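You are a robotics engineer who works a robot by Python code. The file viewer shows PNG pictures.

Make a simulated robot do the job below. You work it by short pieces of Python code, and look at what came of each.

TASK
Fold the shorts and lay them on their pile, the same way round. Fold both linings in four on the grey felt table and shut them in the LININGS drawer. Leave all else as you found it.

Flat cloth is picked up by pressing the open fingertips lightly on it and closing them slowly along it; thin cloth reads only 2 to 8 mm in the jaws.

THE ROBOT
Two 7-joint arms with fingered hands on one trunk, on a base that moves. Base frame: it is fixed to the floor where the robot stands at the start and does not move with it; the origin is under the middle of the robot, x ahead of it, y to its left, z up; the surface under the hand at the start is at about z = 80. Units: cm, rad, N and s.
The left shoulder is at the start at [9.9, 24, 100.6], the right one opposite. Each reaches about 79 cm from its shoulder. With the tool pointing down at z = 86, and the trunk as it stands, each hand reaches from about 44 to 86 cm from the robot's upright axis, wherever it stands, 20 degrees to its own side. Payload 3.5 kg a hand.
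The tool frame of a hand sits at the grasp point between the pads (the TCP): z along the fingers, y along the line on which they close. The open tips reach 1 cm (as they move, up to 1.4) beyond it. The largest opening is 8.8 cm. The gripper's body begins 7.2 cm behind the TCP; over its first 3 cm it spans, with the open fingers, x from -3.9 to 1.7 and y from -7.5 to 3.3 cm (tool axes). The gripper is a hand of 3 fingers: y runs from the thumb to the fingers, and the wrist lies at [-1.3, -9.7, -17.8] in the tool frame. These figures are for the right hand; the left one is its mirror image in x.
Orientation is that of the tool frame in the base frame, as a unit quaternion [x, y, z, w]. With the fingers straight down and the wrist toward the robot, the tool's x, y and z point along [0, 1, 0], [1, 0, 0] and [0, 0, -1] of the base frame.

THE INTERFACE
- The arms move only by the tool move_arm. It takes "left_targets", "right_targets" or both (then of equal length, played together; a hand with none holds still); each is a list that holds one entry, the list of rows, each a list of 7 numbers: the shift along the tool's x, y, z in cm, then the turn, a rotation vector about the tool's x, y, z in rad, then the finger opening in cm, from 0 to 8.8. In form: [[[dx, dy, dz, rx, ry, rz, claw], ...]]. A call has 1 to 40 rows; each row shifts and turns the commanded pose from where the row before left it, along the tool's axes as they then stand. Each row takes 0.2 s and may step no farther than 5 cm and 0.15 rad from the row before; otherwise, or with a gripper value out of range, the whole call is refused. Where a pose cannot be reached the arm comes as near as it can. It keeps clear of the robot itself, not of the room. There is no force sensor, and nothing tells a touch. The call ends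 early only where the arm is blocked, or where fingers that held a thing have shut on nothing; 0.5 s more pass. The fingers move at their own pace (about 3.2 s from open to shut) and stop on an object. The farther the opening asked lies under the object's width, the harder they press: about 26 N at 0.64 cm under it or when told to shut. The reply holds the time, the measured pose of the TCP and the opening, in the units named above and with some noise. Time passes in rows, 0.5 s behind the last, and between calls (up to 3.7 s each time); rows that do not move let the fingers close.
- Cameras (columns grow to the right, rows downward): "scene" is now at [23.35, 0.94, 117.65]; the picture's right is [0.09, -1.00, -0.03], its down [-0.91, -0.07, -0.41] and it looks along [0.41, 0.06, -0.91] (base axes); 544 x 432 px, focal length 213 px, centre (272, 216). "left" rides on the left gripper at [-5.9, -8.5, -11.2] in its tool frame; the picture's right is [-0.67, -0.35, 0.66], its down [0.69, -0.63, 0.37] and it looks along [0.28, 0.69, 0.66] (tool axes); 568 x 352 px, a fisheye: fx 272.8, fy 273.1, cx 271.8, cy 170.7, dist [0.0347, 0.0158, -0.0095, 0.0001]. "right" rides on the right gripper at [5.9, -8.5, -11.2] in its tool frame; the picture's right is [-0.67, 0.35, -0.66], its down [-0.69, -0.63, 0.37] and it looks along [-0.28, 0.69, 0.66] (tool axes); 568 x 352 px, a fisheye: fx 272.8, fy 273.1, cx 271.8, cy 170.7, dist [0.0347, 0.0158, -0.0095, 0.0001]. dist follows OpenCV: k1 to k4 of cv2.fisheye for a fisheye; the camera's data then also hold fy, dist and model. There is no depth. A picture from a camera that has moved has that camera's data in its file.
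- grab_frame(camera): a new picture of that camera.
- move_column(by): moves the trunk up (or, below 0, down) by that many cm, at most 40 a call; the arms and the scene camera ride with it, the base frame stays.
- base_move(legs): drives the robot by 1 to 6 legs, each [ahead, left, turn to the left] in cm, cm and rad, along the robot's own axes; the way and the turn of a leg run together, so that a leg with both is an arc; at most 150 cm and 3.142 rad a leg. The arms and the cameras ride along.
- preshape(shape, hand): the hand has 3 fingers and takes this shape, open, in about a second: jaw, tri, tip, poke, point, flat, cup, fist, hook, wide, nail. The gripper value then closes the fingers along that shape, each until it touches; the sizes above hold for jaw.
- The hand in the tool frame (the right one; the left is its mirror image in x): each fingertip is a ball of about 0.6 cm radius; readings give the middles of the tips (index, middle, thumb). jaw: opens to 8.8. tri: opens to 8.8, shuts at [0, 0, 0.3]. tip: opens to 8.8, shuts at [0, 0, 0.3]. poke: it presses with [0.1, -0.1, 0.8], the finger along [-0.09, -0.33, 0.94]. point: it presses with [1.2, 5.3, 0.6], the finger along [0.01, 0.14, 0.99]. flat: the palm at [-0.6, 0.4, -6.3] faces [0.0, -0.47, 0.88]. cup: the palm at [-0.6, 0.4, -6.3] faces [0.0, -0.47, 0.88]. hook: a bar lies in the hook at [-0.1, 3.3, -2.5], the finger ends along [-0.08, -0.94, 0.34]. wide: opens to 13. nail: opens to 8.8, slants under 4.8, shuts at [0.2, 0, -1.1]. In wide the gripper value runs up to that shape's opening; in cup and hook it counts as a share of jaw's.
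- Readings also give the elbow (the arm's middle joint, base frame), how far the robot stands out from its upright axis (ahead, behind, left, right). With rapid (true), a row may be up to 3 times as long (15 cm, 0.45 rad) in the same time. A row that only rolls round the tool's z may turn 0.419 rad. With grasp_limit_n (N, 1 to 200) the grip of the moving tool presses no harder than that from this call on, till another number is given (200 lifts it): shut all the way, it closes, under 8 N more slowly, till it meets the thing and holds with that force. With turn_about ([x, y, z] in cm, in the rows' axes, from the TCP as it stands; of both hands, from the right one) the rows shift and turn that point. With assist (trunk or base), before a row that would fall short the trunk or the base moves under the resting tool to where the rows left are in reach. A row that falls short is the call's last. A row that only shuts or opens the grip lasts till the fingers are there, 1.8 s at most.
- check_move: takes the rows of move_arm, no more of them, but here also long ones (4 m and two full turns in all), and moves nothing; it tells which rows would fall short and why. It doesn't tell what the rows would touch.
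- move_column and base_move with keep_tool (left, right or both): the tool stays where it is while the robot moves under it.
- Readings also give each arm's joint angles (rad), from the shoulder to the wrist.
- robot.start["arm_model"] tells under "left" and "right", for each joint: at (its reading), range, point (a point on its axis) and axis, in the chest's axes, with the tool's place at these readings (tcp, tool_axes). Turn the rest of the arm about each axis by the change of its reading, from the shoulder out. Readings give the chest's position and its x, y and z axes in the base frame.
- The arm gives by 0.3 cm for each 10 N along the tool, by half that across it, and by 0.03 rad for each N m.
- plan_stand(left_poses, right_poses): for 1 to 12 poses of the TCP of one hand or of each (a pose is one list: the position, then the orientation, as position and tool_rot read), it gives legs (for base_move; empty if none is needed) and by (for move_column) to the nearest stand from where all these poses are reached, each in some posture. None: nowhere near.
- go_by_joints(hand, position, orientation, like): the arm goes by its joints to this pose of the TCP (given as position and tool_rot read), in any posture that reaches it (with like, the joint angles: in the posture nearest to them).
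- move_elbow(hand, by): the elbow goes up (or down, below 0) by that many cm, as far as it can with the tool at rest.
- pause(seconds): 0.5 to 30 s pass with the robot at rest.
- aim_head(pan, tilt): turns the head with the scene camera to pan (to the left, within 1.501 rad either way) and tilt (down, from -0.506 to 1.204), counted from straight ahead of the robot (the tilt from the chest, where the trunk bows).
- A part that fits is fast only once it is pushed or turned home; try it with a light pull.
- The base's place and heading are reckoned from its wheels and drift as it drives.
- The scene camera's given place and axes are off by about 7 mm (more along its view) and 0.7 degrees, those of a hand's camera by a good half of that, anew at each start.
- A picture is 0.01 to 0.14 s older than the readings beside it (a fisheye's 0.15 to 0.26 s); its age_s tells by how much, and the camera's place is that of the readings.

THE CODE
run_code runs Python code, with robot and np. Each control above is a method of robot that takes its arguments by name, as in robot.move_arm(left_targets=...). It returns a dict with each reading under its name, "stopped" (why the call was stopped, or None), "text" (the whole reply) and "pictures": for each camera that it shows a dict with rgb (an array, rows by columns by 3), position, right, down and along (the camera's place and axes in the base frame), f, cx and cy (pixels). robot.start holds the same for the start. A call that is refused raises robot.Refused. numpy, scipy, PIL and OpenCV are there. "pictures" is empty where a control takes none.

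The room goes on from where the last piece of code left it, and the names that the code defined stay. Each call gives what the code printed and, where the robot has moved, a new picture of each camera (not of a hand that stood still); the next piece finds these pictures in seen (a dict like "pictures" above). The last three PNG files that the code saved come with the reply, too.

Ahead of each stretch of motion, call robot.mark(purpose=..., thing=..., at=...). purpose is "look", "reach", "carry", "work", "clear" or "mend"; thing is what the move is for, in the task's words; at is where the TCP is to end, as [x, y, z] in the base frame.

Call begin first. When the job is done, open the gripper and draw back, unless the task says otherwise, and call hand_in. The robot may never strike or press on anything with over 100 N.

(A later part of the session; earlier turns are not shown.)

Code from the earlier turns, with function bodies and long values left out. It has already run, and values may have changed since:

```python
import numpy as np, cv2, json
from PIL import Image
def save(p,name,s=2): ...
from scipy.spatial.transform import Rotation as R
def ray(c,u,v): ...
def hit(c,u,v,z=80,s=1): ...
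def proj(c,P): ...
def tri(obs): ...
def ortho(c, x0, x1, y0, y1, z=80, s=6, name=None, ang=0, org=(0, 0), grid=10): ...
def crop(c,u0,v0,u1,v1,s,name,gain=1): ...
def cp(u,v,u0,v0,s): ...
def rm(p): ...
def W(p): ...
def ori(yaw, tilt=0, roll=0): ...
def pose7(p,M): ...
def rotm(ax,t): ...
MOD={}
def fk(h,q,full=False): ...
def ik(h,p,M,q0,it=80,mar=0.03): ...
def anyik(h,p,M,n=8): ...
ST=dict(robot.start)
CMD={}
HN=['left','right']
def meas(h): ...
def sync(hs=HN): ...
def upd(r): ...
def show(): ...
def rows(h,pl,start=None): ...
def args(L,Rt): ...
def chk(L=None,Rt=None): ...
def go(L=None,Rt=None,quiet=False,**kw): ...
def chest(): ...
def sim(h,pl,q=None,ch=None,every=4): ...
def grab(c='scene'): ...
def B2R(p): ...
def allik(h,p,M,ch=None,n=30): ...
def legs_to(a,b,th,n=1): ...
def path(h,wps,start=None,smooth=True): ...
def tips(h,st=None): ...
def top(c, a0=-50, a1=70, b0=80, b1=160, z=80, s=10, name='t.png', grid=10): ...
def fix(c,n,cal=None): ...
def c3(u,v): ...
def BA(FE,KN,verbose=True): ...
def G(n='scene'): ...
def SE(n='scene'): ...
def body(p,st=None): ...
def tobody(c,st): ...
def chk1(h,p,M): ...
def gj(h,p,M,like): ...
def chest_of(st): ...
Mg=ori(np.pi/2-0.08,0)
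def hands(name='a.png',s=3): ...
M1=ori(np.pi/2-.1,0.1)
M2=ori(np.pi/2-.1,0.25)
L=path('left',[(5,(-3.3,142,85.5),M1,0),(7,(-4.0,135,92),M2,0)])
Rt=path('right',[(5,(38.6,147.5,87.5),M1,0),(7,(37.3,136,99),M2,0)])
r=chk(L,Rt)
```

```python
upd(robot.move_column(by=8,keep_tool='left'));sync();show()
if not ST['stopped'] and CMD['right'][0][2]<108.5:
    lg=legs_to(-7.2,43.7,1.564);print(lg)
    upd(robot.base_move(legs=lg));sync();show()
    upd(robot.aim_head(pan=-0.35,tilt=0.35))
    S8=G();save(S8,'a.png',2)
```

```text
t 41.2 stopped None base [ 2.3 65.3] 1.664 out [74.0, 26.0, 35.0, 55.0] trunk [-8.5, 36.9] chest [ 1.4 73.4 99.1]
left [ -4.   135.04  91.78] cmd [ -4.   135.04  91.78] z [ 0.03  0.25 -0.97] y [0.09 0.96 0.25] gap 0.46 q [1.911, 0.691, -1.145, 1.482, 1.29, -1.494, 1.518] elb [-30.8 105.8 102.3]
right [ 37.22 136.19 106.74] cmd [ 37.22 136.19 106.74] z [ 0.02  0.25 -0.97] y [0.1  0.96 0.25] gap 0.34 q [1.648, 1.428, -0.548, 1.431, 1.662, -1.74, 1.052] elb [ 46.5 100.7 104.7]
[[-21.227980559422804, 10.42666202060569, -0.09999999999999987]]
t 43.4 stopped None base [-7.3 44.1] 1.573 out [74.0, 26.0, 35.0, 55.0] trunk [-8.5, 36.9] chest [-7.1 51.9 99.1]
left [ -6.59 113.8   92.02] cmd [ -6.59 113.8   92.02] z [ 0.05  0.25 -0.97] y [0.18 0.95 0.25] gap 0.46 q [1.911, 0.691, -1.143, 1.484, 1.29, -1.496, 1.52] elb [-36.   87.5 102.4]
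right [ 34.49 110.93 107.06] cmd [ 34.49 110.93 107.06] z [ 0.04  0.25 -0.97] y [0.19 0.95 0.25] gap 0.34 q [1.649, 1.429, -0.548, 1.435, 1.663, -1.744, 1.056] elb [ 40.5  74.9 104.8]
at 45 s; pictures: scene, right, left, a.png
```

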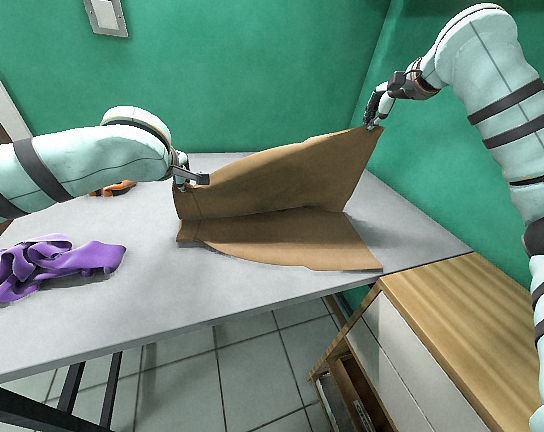

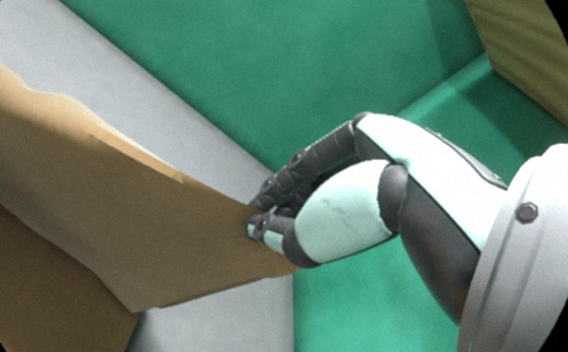

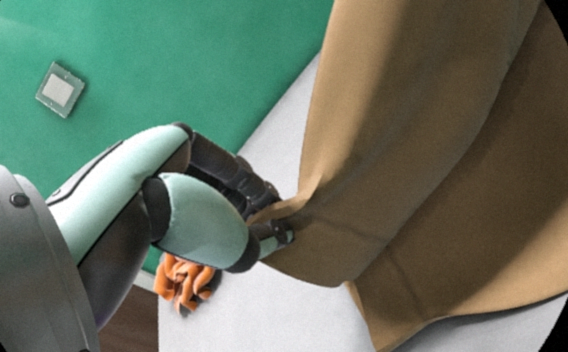

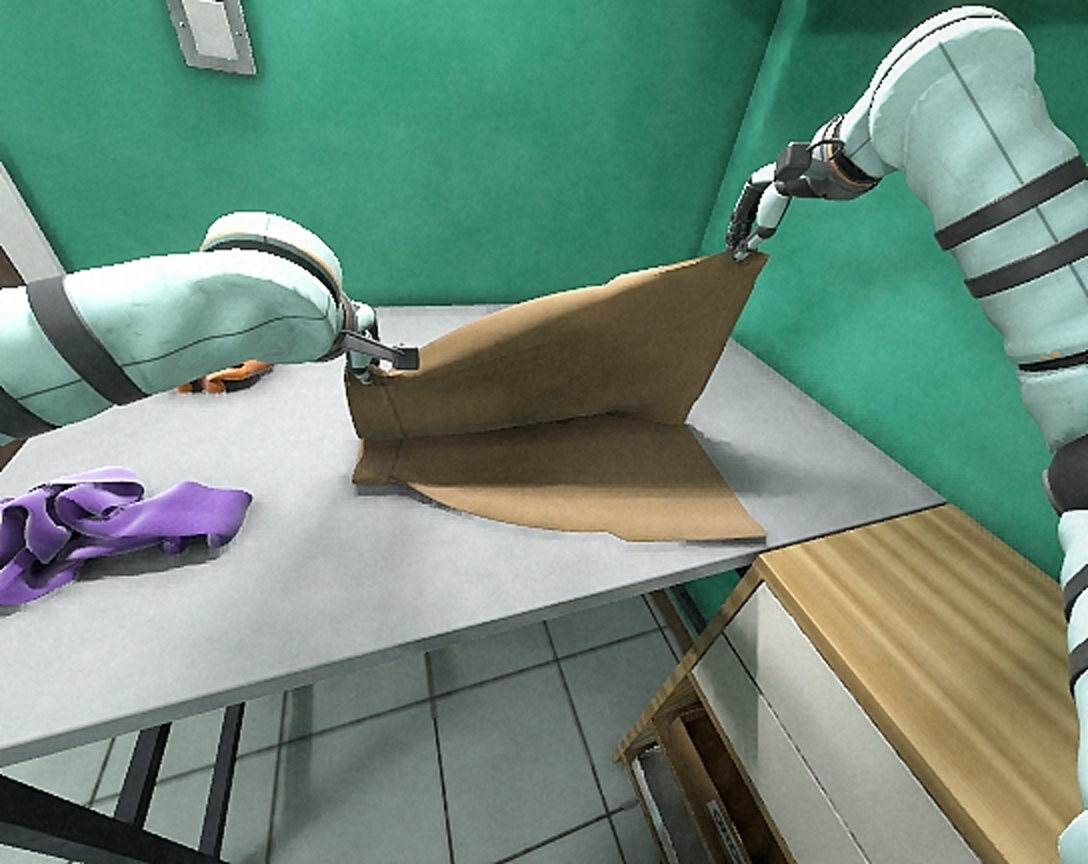

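```python
show()
S8=G();R8=G('right');L8=G('left')
a=top(S8,-20,50,84,130,z=80.8,s=16,name='a.png',grid=5)
for n,uv in dict(wn=(353,482),wb=(392,482),hn=(766,539),notch=(612,533),cFL=(761,554)).items(): print(n,rm(hit(S8,*uv,80.8 if n!='cFL' else 80,2)))
print(rm(hit(L8,377,351,81.2)))
```

```text
t 44.7 stopped None base [-7.3 44.1] 1.573 out [74.0, 26.0, 35.0, 55.0] trunk [-8.5, 36.9] chest [-7.  52.1 99.1]
left [ -6.52 113.91  91.89] cmd [ -6.59 113.8   92.02] z [ 0.05  0.24 -0.97] y [0.18 0.95 0.25] gap 0.46 q [1.911, 0.691, -1.143, 1.482, 1.29, -1.496, 1.518] elb [-36.   87.5 102.4]
right [ 34.56 111.09 106.91] cmd [ 34.49 110.93 107.06] z [ 0.04  0.25 -0.97] y [0.19 0.95 0.25] gap 0.34 q [1.649, 1.429, -0.548, 1.433, 1.663, -1.744, 1.054] elb [ 40.5  75.  104.7]
wn [ -9.8 108.8  80.8]
wb [ -5.5 107.9  80.8]
hn [35.3 90.5 80.8]
notch [17.4 95.4 80.8]
cFL [34.  89.3 80. ]
[ -9.7 108.9  81.2]
at 45 s; pictures: a.png
```

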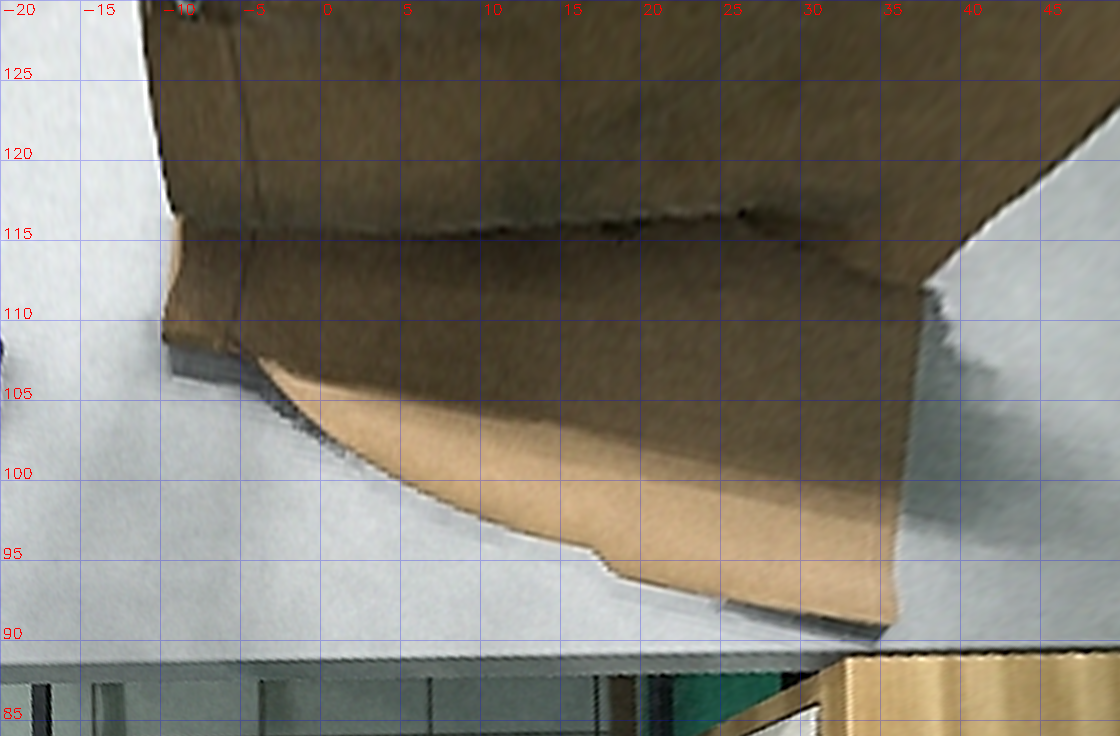

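```python
crop(R8,0,150,320,352,5,'a.png',1.8);crop(S8,240,120,400,280,8,'b.png',1.6)
X,e=tri([(S8,*cp(686,424,0,0,2)),(R8,134,311)]);print(rm(X),e)
crop(L8,230,150,568,352,4,'c.png',1.5)
```

```text
[ 37.4 111.4  81.3] [array([0., 0.]), array([-0., -0.])]
at 45 s; pictures: a.png, b.png, c.png
```

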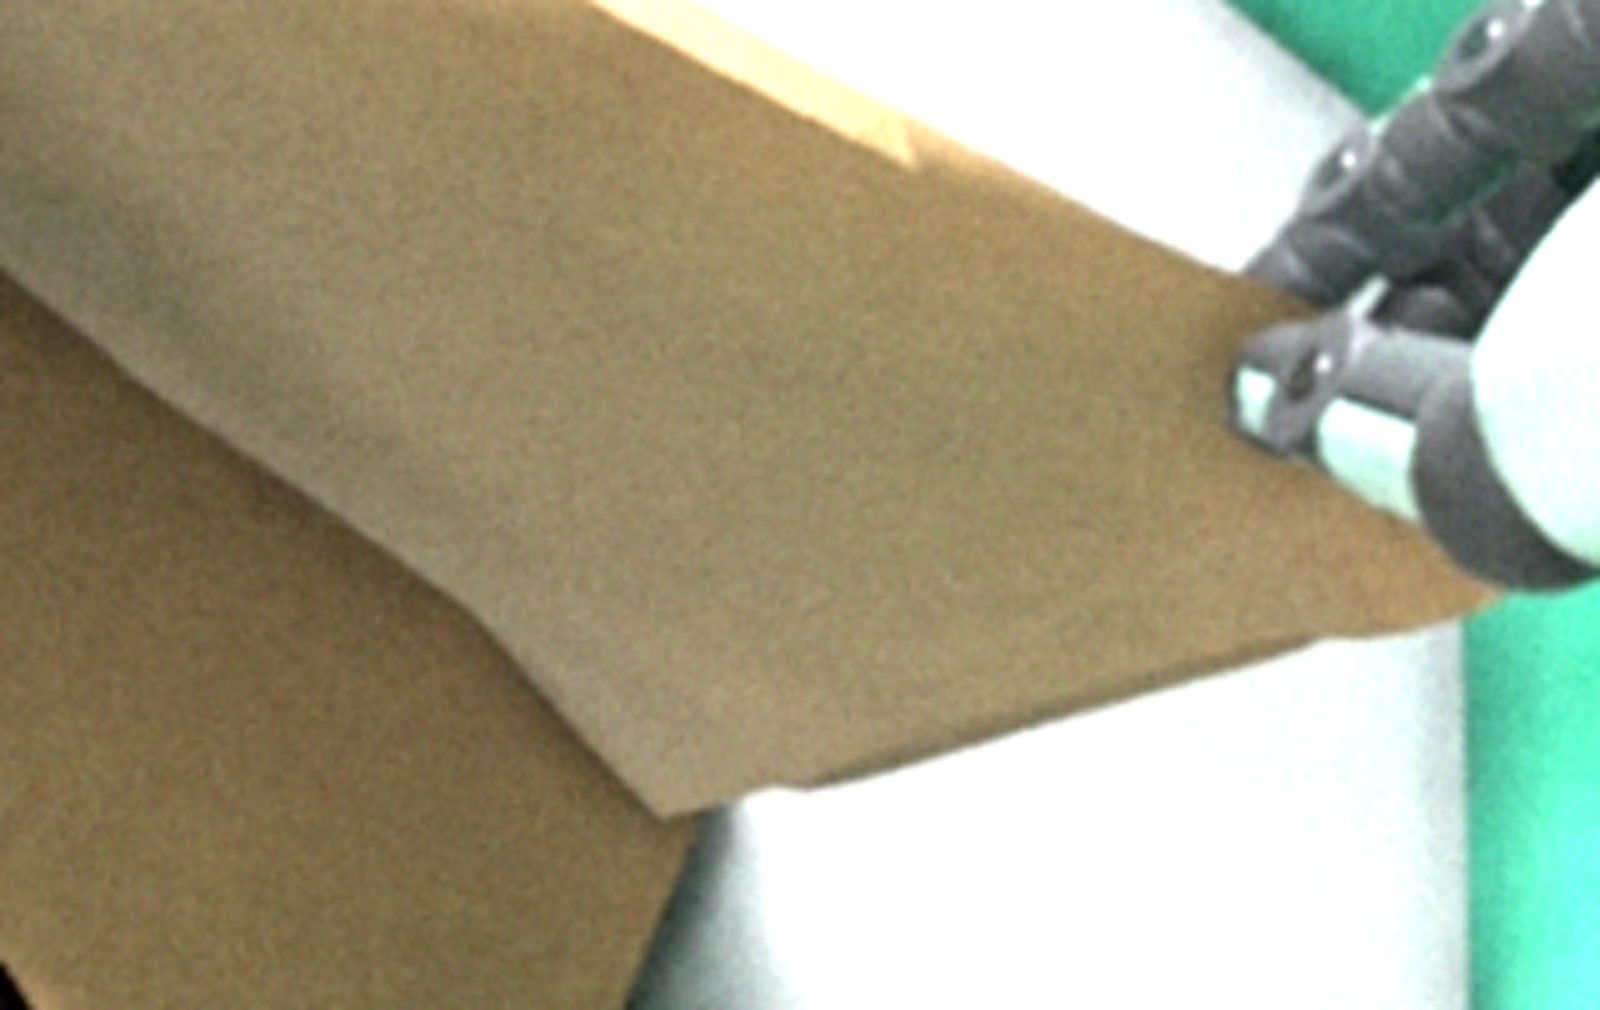

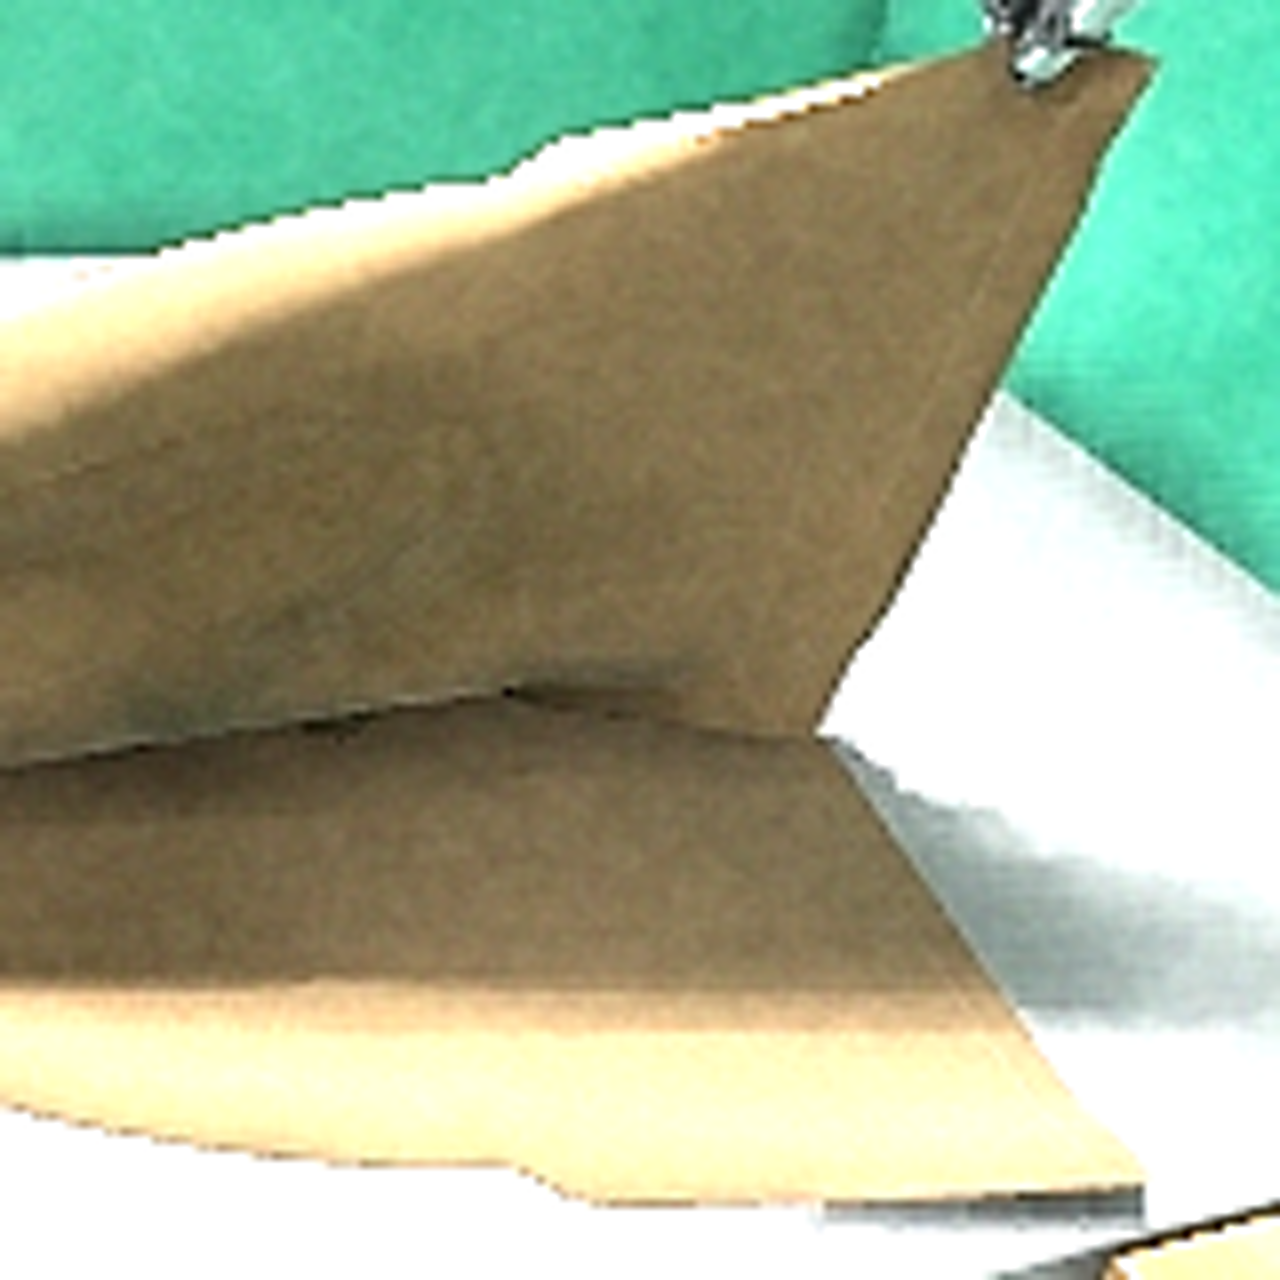

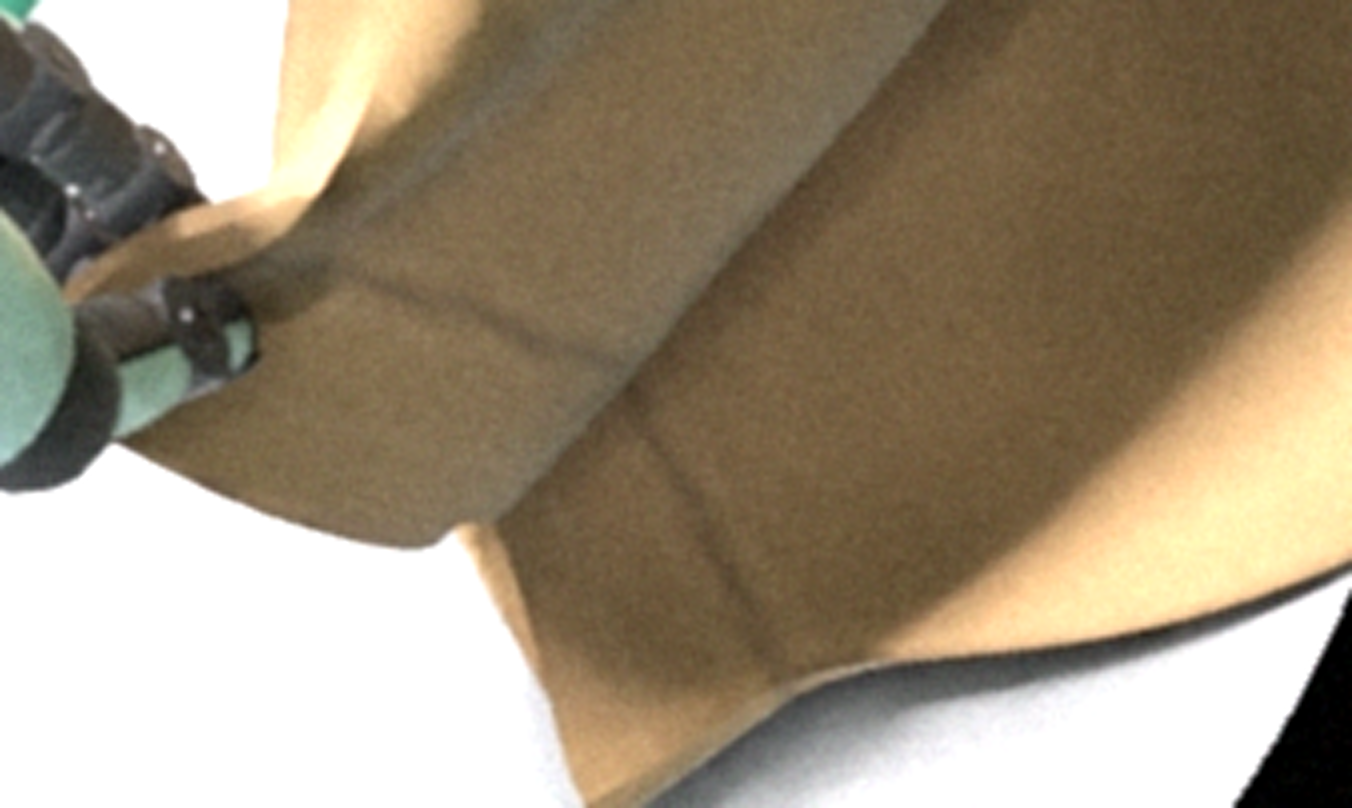

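```python
Ma=ori(np.pi/2-.12,0.3);Mb=ori(np.pi/2-.12,0.55);Mc=ori(np.pi/2-.12,0.75)
robot.mark(purpose="work",thing="shorts",at=list(W([32,92.3,83])))
Rt=path('right',[(6,(35.8,122,107.3),Ma,0),(2,(35.8,122,106.3),Ma,0),(4,(35,114,103.5),Ma,0),(5,(33.7,103,96),Mb,0),(4,(32.5,95,87.5),Mc,0),(3,(32,92.2,83),Mc,0)])
L=path('left',[(6,(-5.6,120,94.5),Ma,0),(2,(-5.6,120,94.5),Ma,0),(4,(-6,117,93.5),Ma,0),(5,(-6.5,113,90),Mb,0),(4,(-6.9,110.2,86),Mc,0),(3,(-7,109.3,83.3),Mc,0)])
r=chk(L,Rt)
if 'every row' in r['text']:
    go(L,Rt)
    S9=G();save(S9,'a.png',2);top(S9,-20,50,84,134,z=81.5,s=16,name='b.png',grid=5)
```

```text
left_targets 24 maxstep 1.52 0.05
right_targets 24 maxstep 3.2 0.05
every row is in reach
left fingertips at the last pose, as now bent (base frame): [[35.7, 104.6, 83.7], [34.3, 104.9, 83.6], [34.8, 103.8, 82.9]]
right fingertips at the last pose, as now bent (base frame): [[64.4, 74.2, 83.0], [65.5, 73.4, 83.1], [64.3, 73.2, 82.4]]
t 50.8 stopped None base [-7.3 44.1] 1.573 out [67.0, 26.0, 37.0, 56.0] trunk [-8.5, 36.9] chest [-7.1 51.9 99.1]
left [ -6.9  109.46  83.23] cmd [ -7.  109.3  83.3] z [ 0.08  0.67 -0.74] y [0.09 0.73 0.68] gap 0.44 q [1.6, 0.696, -1.316, 1.887, 0.445, -1.677, 2.126] elb [-38.9  86.2  92.8]
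right [31.96 92.29 82.86] cmd [32.  92.2 83. ] z [ 0.09  0.68 -0.73] y [0.09 0.73 0.68] gap 0.34 q [0.171, 2.258, -0.641, 2.52, -0.185, -1.407, 3.011] elb [ 41.1  62.6 114.4]
at 51 s; pictures: scene, right, left, a.png, b.png
```

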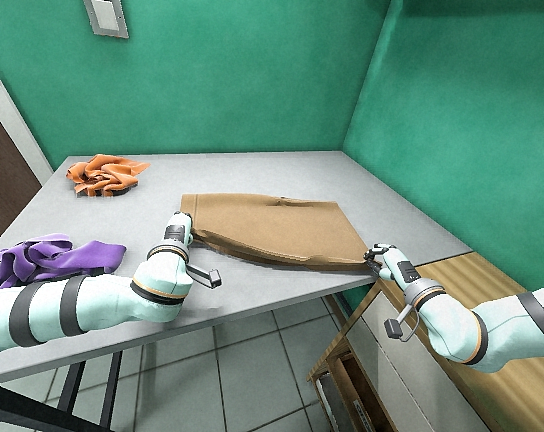

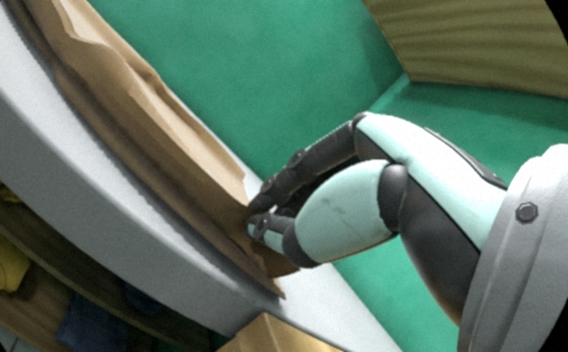

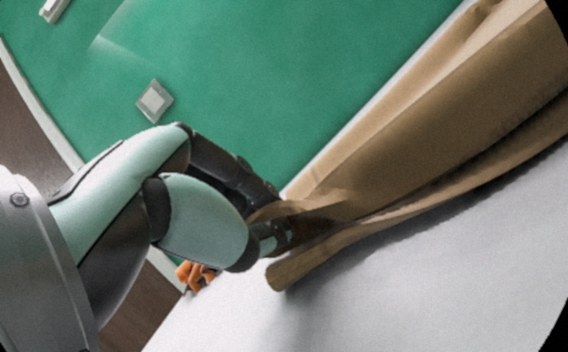

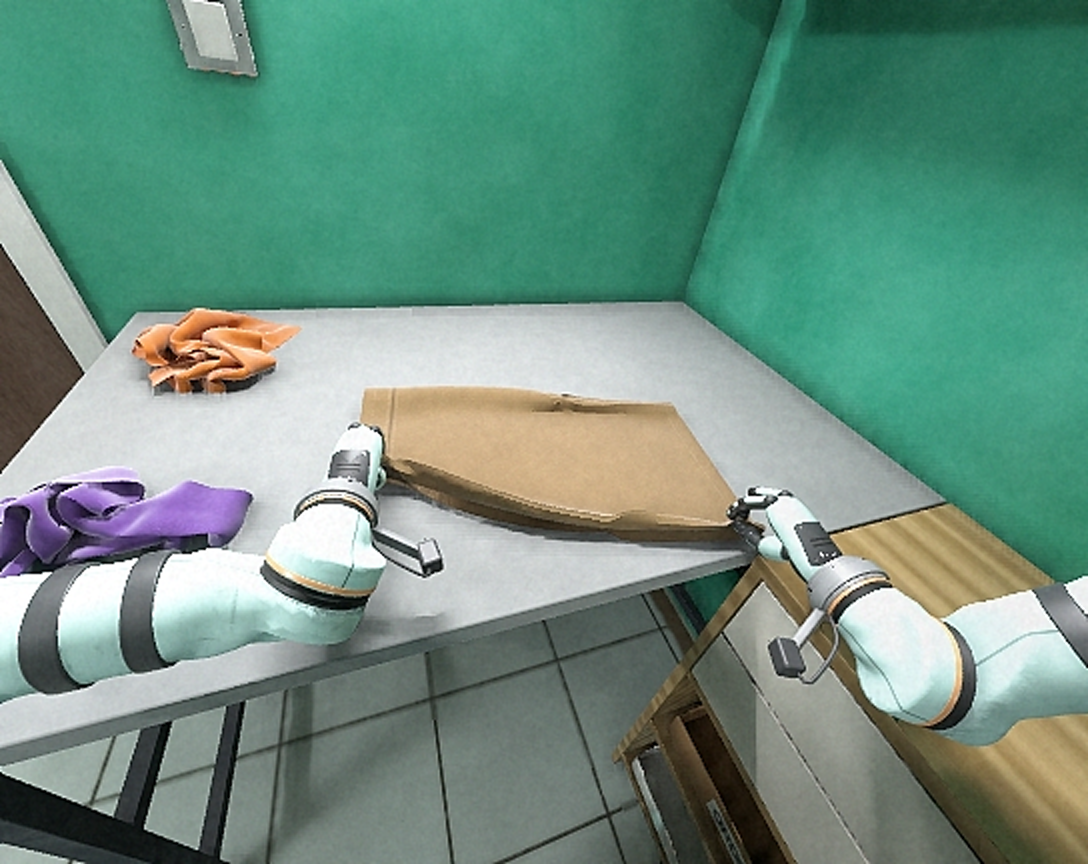

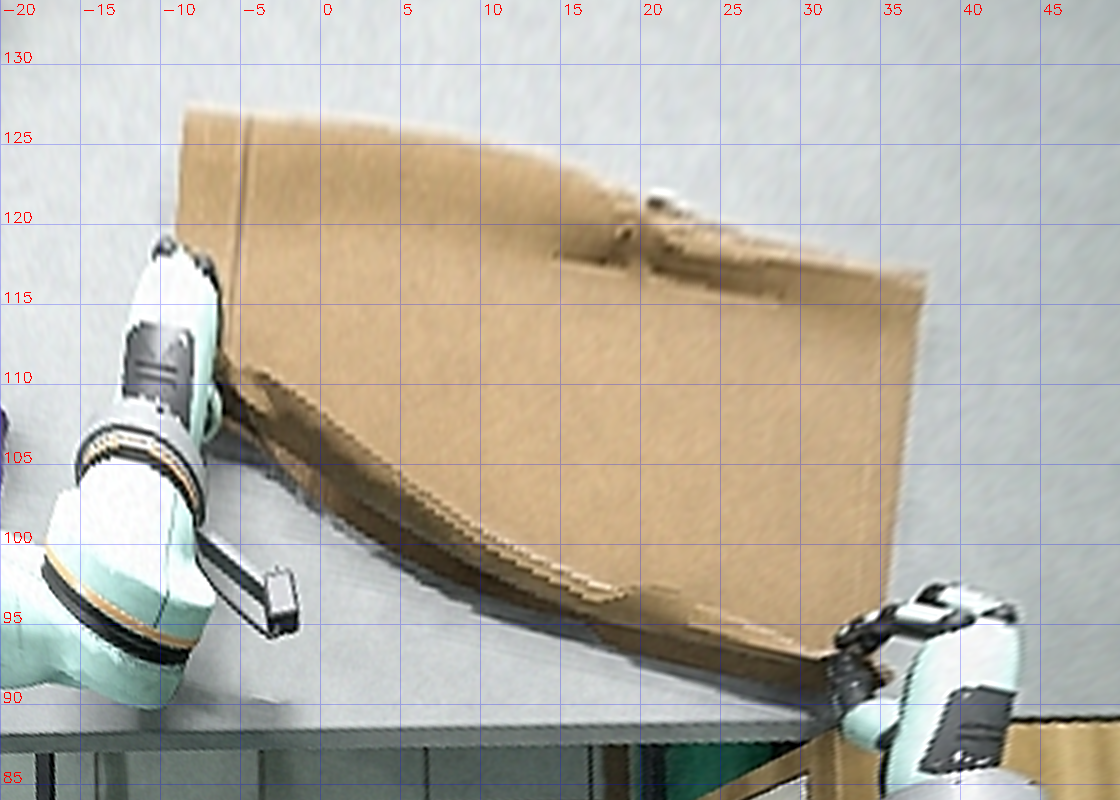

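```python
robot.mark(purpose="clear",thing="shorts",at=list(W([32,98,93])))
Rt=path('right',[(5,(32,92.2,83),Mc,3.0),(3,(31.6,92,86),ori(np.pi/2-.1,.55),4.5),(5,(30,98,94),ori(np.pi/2,.25),6)])
L=path('left',[(5,(-7.1,108.6,83.3),Mc,3.0),(3,(-7.5,105.5,86),ori(np.pi/2-.15,.6),4.5),(5,(-16,104,94),ori(np.pi/2-.5,.25),6)])
r=chk(L,Rt)
if 'every row' in r['text']:
    go(L,Rt)
    S9=G();save(S9,'a.png',2);top(S9,-20,50,84,134,z=81.5,s=16,name='b.png',grid=5)
```

```text
left_targets 13 maxstep 3.09 0.099
right_targets 13 maxstep 2.63 0.067
right hand would fall short: row 7, 8 (row 7: joint 4, 7 at its end (1 is at the shoulder); short by 1.3 cm and 0.07 rad; another posture of the arm reaches the last pose; with assist the robot looks for a place from which the rows are in reach)
left fingertips at the last pose, as now bent (base frame): [[25.6, 102.8, 93.9], [24.4, 103.7, 94.0], [24.3, 102.3, 93.8]]
right fingertips at the last pose, as now bent (base frame): [[64.6, 80.3, 93.7], [65.9, 79.7, 93.8], [64.6, 79.1, 93.6]]
at 51 s; pictures: scene
```

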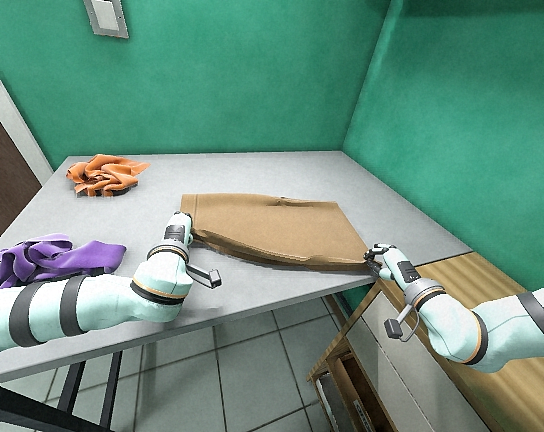

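```python
Rt=path('right',[(5,(32,92.2,83),ori(np.pi/2-.12,.65),3.0),(3,(32,92.6,86),ori(np.pi/2-.15,.35),4.5),(5,(30,100,94),ori(np.pi/2,.15),6)])
r=chk(L,Rt)
if 'every row' in r['text']:
    go(L,Rt)
    S9=G();save(S9,'a.png',2);top(S9,-20,50,84,134,z=81.5,s=16,name='b.png',grid=5)
```

```text
left_targets 13 maxstep 3.09 0.099
right_targets 13 maxstep 2.89 0.1
every row is in reach
left fingertips at the last pose, as now bent (base frame): [[25.6, 102.8, 93.9], [24.4, 103.7, 94.0], [24.3, 102.3, 93.8]]
right fingertips at the last pose, as now bent (base frame): [[65.4, 82.1, 93.6], [66.6, 81.5, 93.7], [65.3, 81.0, 93.7]]
t 54.5 stopped None base [-7.3 44.1] 1.573 out [66.0, 26.0, 49.0, 52.0] trunk [-8.5, 36.9] chest [-7.1 52.  99.1]
left [-15.92 104.21  93.98] cmd [-16. 104.  94.] z [ 0.12  0.22 -0.97] y [0.46 0.85 0.25] gap 6.02 q [1.827, 1.199, -1.077, 2.011, 1.496, -1.262, 1.234] elb [-49.6  80.7 104.5]
right [ 30.02 100.09  93.84] cmd [ 30. 100.  94.] z [ 0.    0.15 -0.99] y [0.   0.99 0.15] gap 6.14 q [0.393, 2.424, -0.171, 1.997, 1.944, -0.517, 0.817] elb [ 37.1  60.9 119.7]
at 55 s; pictures: scene, right, left, a.png, b.png
```

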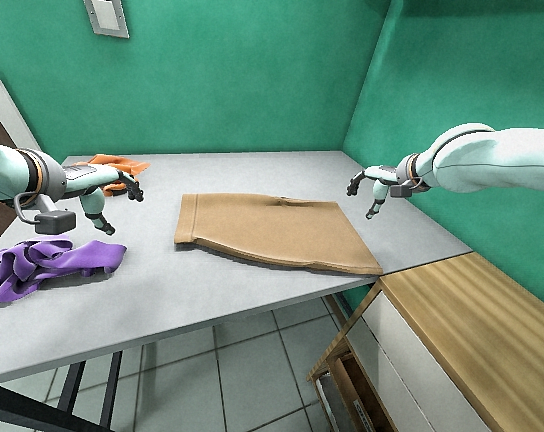

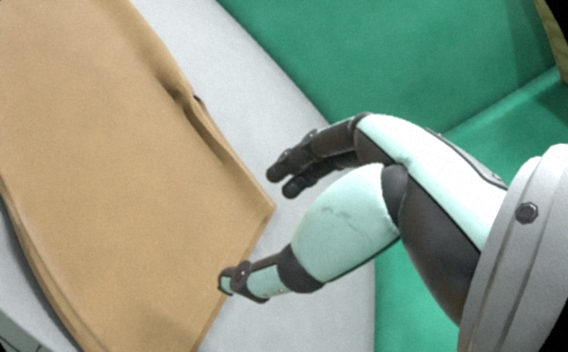

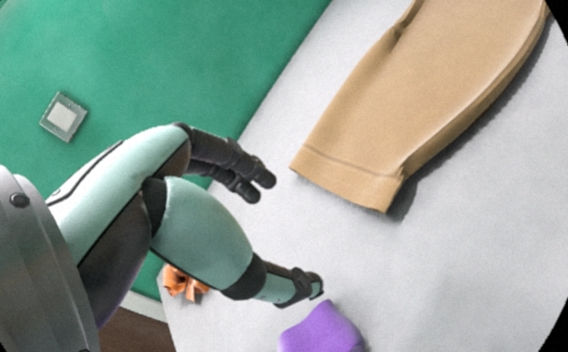

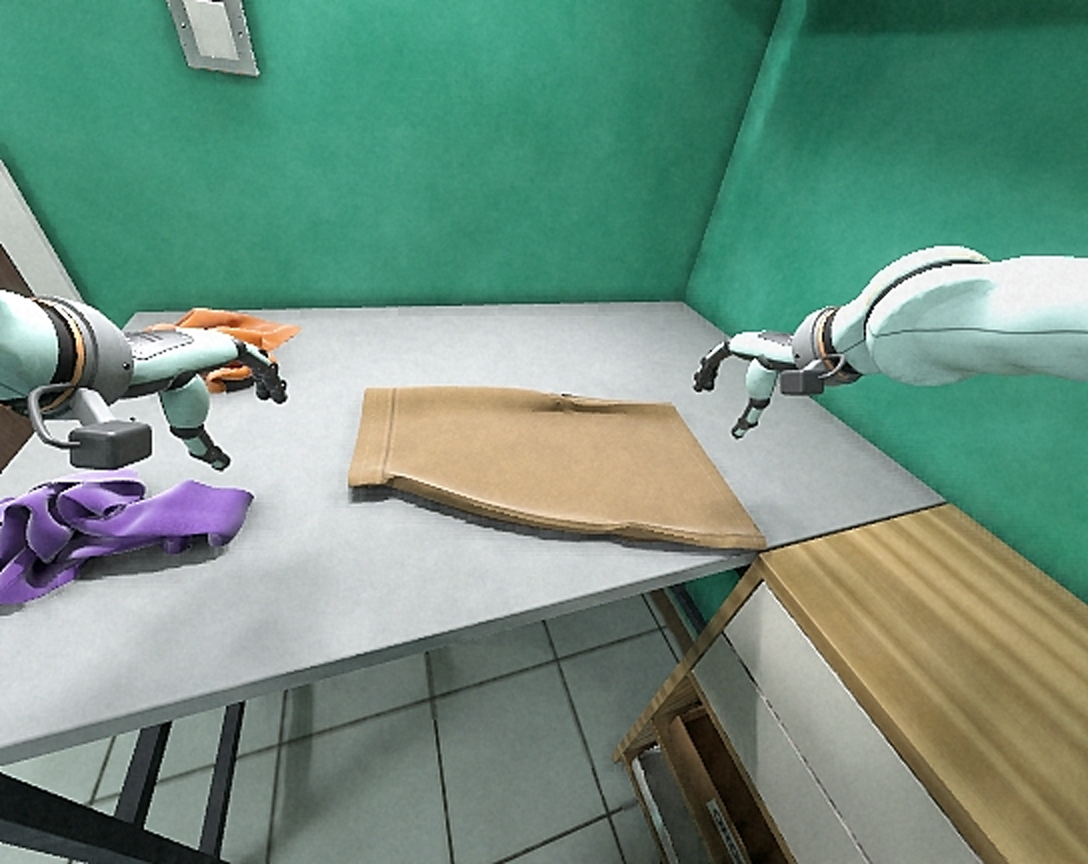

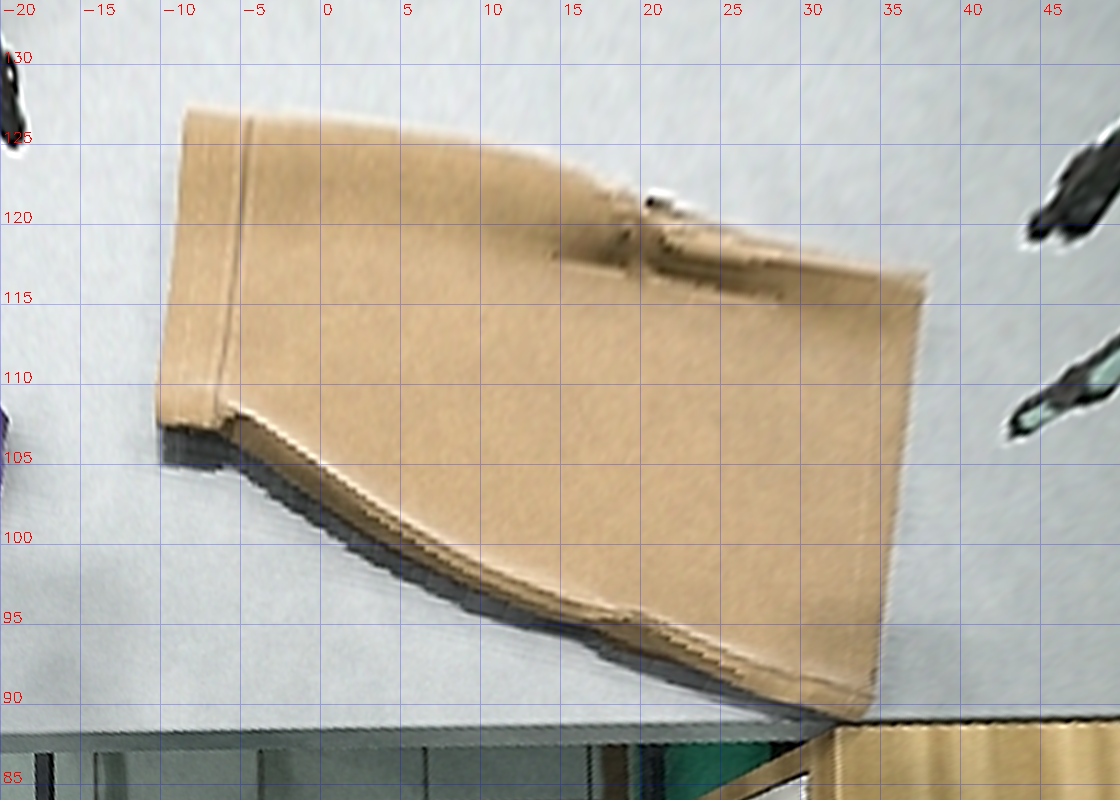

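```python
L9=G('left');R9=G('right')
for n,o in dict(wf=[(S9,*cp(365,388,0,0,2)),(L9,290,166)],wn=[(S9,*cp(348,485,0,0,2)),(L9,385,213)],hi=[(S9,*cp(671,404,0,0,2)),(R9,276,204)]).items():
    X,e=tri(o);print(n,rm(X),e)
def chest_at(a,b,th,st=None):
    st=st or ST;x,y,t=st['robot x, y, heading'];C,A=np.array(st['chest position']),R.from_matrix(np.array(st['chest axes']).T).as_matrix()
    Q=rotm([0,0,1],th-t);return Q@(C-[x,y,0])+[a,b,0],Q@A
QL=np.array([1.7,.8,-1.0,1.7,1.2,-1.4,1.0]);QR=QL.copy()
def feas(h,pl,ch,q0=None,pr=False):
    C,A=ch;q=QL if q0 is None else q0;worst=0;mm=9;ez=999
    for p,M in pl:
        q,e=ik(h,A.T@(np.array(p,float)-C),A.T@M,q,it=150);worst=max(worst,e)
        rg=MOD[h]['rg'];mm=min(mm,(q-rg[:,0]).min(),(rg[:,1]-q).min());el=fk(h,q,True)[2][3]@A.T+C;ez=min(ez,el[2])
        if pr: print(h,p,np.round(q,2),round(e,2),np.round(el))
    return round(worst,2),round(mm,2),round(ez)
u=-0.097
PL=[((-9,111.5,81),ori(u)),((0,110.5,97),ori(u)),((15,109,103),ori(u)),((30,107.5,97),ori(u)),((41,106.5,84),ori(u))]
PR=[((-8,123,81),ori(u+np.pi)),((1,122,97),ori(u+np.pi)),((16,120.5,103),ori(u+np.pi)),((31,119,97),ori(u+np.pi,.1)),((42,118,84),ori(u+np.pi,.2))]
for a,b,th in [(3,61,1.57),(3,61,1.45),(3,61,1.35),(0,61,1.4),(3,58,1.4)]:
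    print(a,b,th,feas('left',PL,chest_at(a,b,th)),feas('right',PR,chest_at(a,b,th)))
feas('left',PL,chest_at(3,61,1.45),pr=True);feas('right',PR,chest_at(3,61,1.45),pr=True)
```

```text
wf [ -8.2 124.1  83.4] [array([0.1, 0.4]), array([-0.7, -0.3])]
wn [-10.2 107.   82.1] [array([-0.1,  0.3]), array([-0.5, -0.6])]
hi [ 39.5 118.6  79.8] [array([-0. , -0.4]), array([-0.6,  0.6])]
3 61 1.57 (np.float64(1.88), np.float64(0.03), 96) (np.float64(0.02), np.float64(0.03), 95)
3 61 1.45 (np.float64(0.01), np.float64(0.16), 98) (np.float64(0.01), np.float64(0.11), 94)
3 61 1.35 (np.float64(0.02), np.float64(0.31), 99) (np.float64(1.01), np.float64(0.16), 94)
0 61 1.4 (np.float64(0.62), np.float64(0.07), 98) (np.float64(0.01), np.float64(0.08), 95)
3 58 1.4 (np.float64(0.02), np.float64(0.18), 98) (np.float64(2.73), np.float64(0.03), 98)
left (-9, 111.5, 81) [ 1.3   1.39 -0.85  2.01  2.33 -1.28 -0.37] 0.01 [-42.  97.  98.]
left (0, 110.5, 97) [ 1.81  1.2  -0.89  1.88  2.53 -1.55  0.08] 0.0 [-34. 102. 105.]
left (15, 109, 103) [ 2.13  0.76 -1.    1.55  2.44 -1.56  0.28] 0.01 [-20. 106. 109.]
left (30, 107.5, 97) [ 2.17  0.3  -1.09  1.16  2.21 -1.42  0.22] 0.0 [ -7. 105. 107.]
left (41, 106.5, 84) [ 2.12 -0.24 -1.08  0.44  2.06 -1.24 -0.16] 0.01 [  5.  97. 100.]
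right (-8, 123, 81) [ 1.89  0.07 -0.97  0.61  2.05 -1.4  -0.37] 0.01 [ 20. 101.  97.]
right (1, 122, 97) [ 2.03  0.4  -0.88  0.91  2.31 -1.73 -0.08] 0.01 [ 28. 102. 104.]
right (16, 120.5, 103) [ 2.    0.76 -0.82  1.08  2.59 -2.   -0.02] 0.0 [ 38. 100. 106.]
right (31, 119, 97) [ 1.68  1.08 -0.67  1.21  2.73 -2.03 -0.25] 0.0 [ 49.  94. 101.]
right (42, 118, 84) [ 1.31  1.13 -0.54  1.06  2.75 -2.03 -0.67] 0.0 [52. 90. 94.]
at 55 s; pictures: none, as the robot has not moved
```

```python
robot.mark(purpose="reach",thing="shorts",at=list(W([-8,111,86])))
upd(robot.base_move(legs=legs_to(3,61,1.45)));sync();show()
ML=ori(u);MR=ori(u+np.pi)
L=path('left',[(7,(-5,115,92),ori(.45,.1),6),(5,(-8.3,111,86.5),ML,6)])
r=chk(L,None)
if 'every row' in r['text']:
    go(L,None)
    print(chk1('right',(-7,122,88),MR))
```

```text
t 56.5 stopped None base [ 3.2 60.4] 1.455 out [66.0, 26.0, 49.0, 52.0] trunk [-8.5, 37.0] chest [ 4.1 68.7 99.1]
left [  1.6  121.67  93.87] cmd [  1.6  121.67  93.87] z [ 0.14  0.2  -0.97] y [0.56 0.79 0.25] gap 6.02 q [1.826, 1.199, -1.077, 2.009, 1.496, -1.262, 1.232] elb [-34.8 102.2 104.4]
right [ 46.7  112.06  93.73] cmd [ 46.7  112.06  93.73] z [ 0.02  0.14 -0.99] y [0.12 0.98 0.15] gap 6.14 q [0.391, 2.423, -0.169, 1.997, 1.944, -0.517, 0.817] elb [ 48.9  72.2 119.7]
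left_targets 12 maxstep 1.89 0.111
every row is in reach
left fingertips at the last pose, as now bent (base frame): [[37.0, 103.8, 86.1], [37.6, 105.0, 86.1], [30.8, 107.6, 86.2]]
t 59.3 stopped None base [ 3.2 60.3] 1.455 out [62.0, 26.0, 55.0, 52.0] trunk [-8.5, 37.0] chest [ 3.9 68.6 99.1]
left [ -8.45 110.91  86.55] cmd [ -8.3 111.   86.5] z [ 0.  0. -1.] y [ 0.99 -0.1   0.  ] gap 6.02 q [1.473, 1.436, -0.88, 2.023, 2.457, -1.351, -0.283] elb [-41.6  96.6 101.2]
right [ 46.59 111.96  93.85] cmd [ 46.7  112.06  93.73] z [ 0.02  0.15 -0.99] y [0.12 0.98 0.15] gap 6.14 q [0.393, 2.424, -0.169, 1.997, 1.944, -0.517, 0.817] elb [ 48.9  72.2 119.7]
right hand would fall short: row 1 (row 1: joint 2 at its end (1 is at the shoulder); short by 27.2 cm and 0.803 rad; another posture of the arm reaches the last pose; with assist the robot looks for a place from which the rows are in reach)
right fingertips at the last pose, as now bent (base frame): [[36.1, 116.8, 87.6], [36.8, 118.2, 87.7], [42.7, 114.0, 87.8]]
at 59 s; pictures: scene, right, left
```

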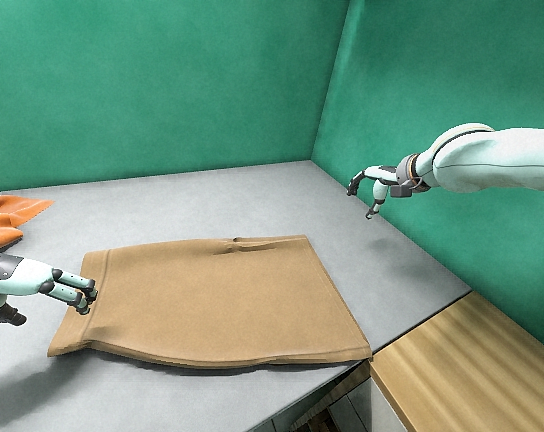

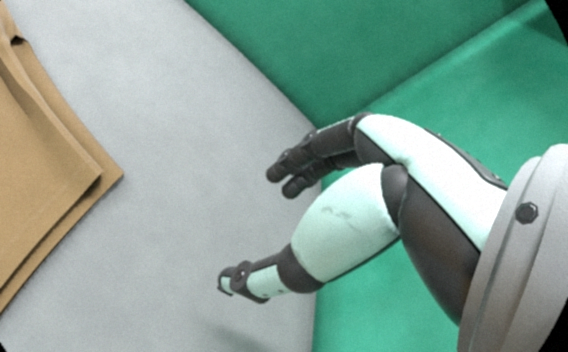

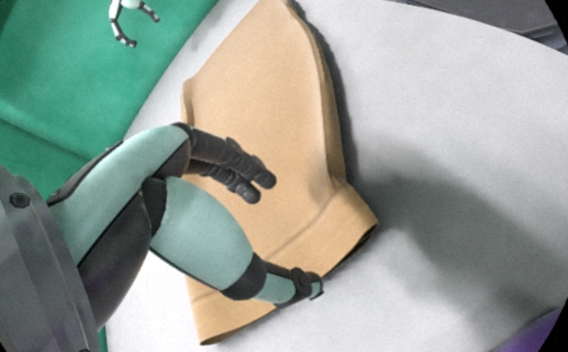

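```python
Sa=G();Ra=G('right');La=G('left')
robot.mark(purpose="reach",thing="shorts",at=list(W([-6,122,90])))
gj('right',(-5,122,90.5),MR,[1.95,0.15,-0.95,0.8,2.1,-1.5,-0.3])
Rb=G('right');Sb=G()
a=np.hstack([top(Sa,-18,4,102,130,z=81.5,s=22,name=None,grid=2),top(La,-18,4,102,130,z=81.5,s=22,name=None,grid=2),top(Rb,-18,4,102,130,z=81.5,s=22,name=None,grid=2)]);Image.fromarray(a).save('a.png')
crop(La,180,160,420,352,5,'b.png',1.2)
top(Sa,-20,50,84,134,z=81,s=16,name='c.png',grid=5);
```

```text
t 63.3 stopped None base [ 3.2 60.3] 1.455 out [67.0, 26.0, 55.0, 30.0] trunk [-8.5, 37.0] chest [ 3.8 68.7 99.1]
left [ -8.53 110.93  86.52] cmd [ -8.3 111.   86.5] z [ 0.  0. -1.] y [ 1.  -0.1  0. ] gap 6.02 q [1.492, 1.443, -0.902, 2.028, 2.457, -1.337, -0.286] elb [-41.7  96.6 101.6]
right [ -4.96 121.97  90.52] cmd [ -4.96 121.97  90.52] z [ 0.  0. -1.] y [-1.   0.1  0. ] gap 6.14 q [1.965, 0.269, -0.913, 0.878, 2.152, -1.576, -0.126] elb [ 24.1 101.8 101.1]
at 63 s; pictures: scene, right, a.png, b.png, c.png
```

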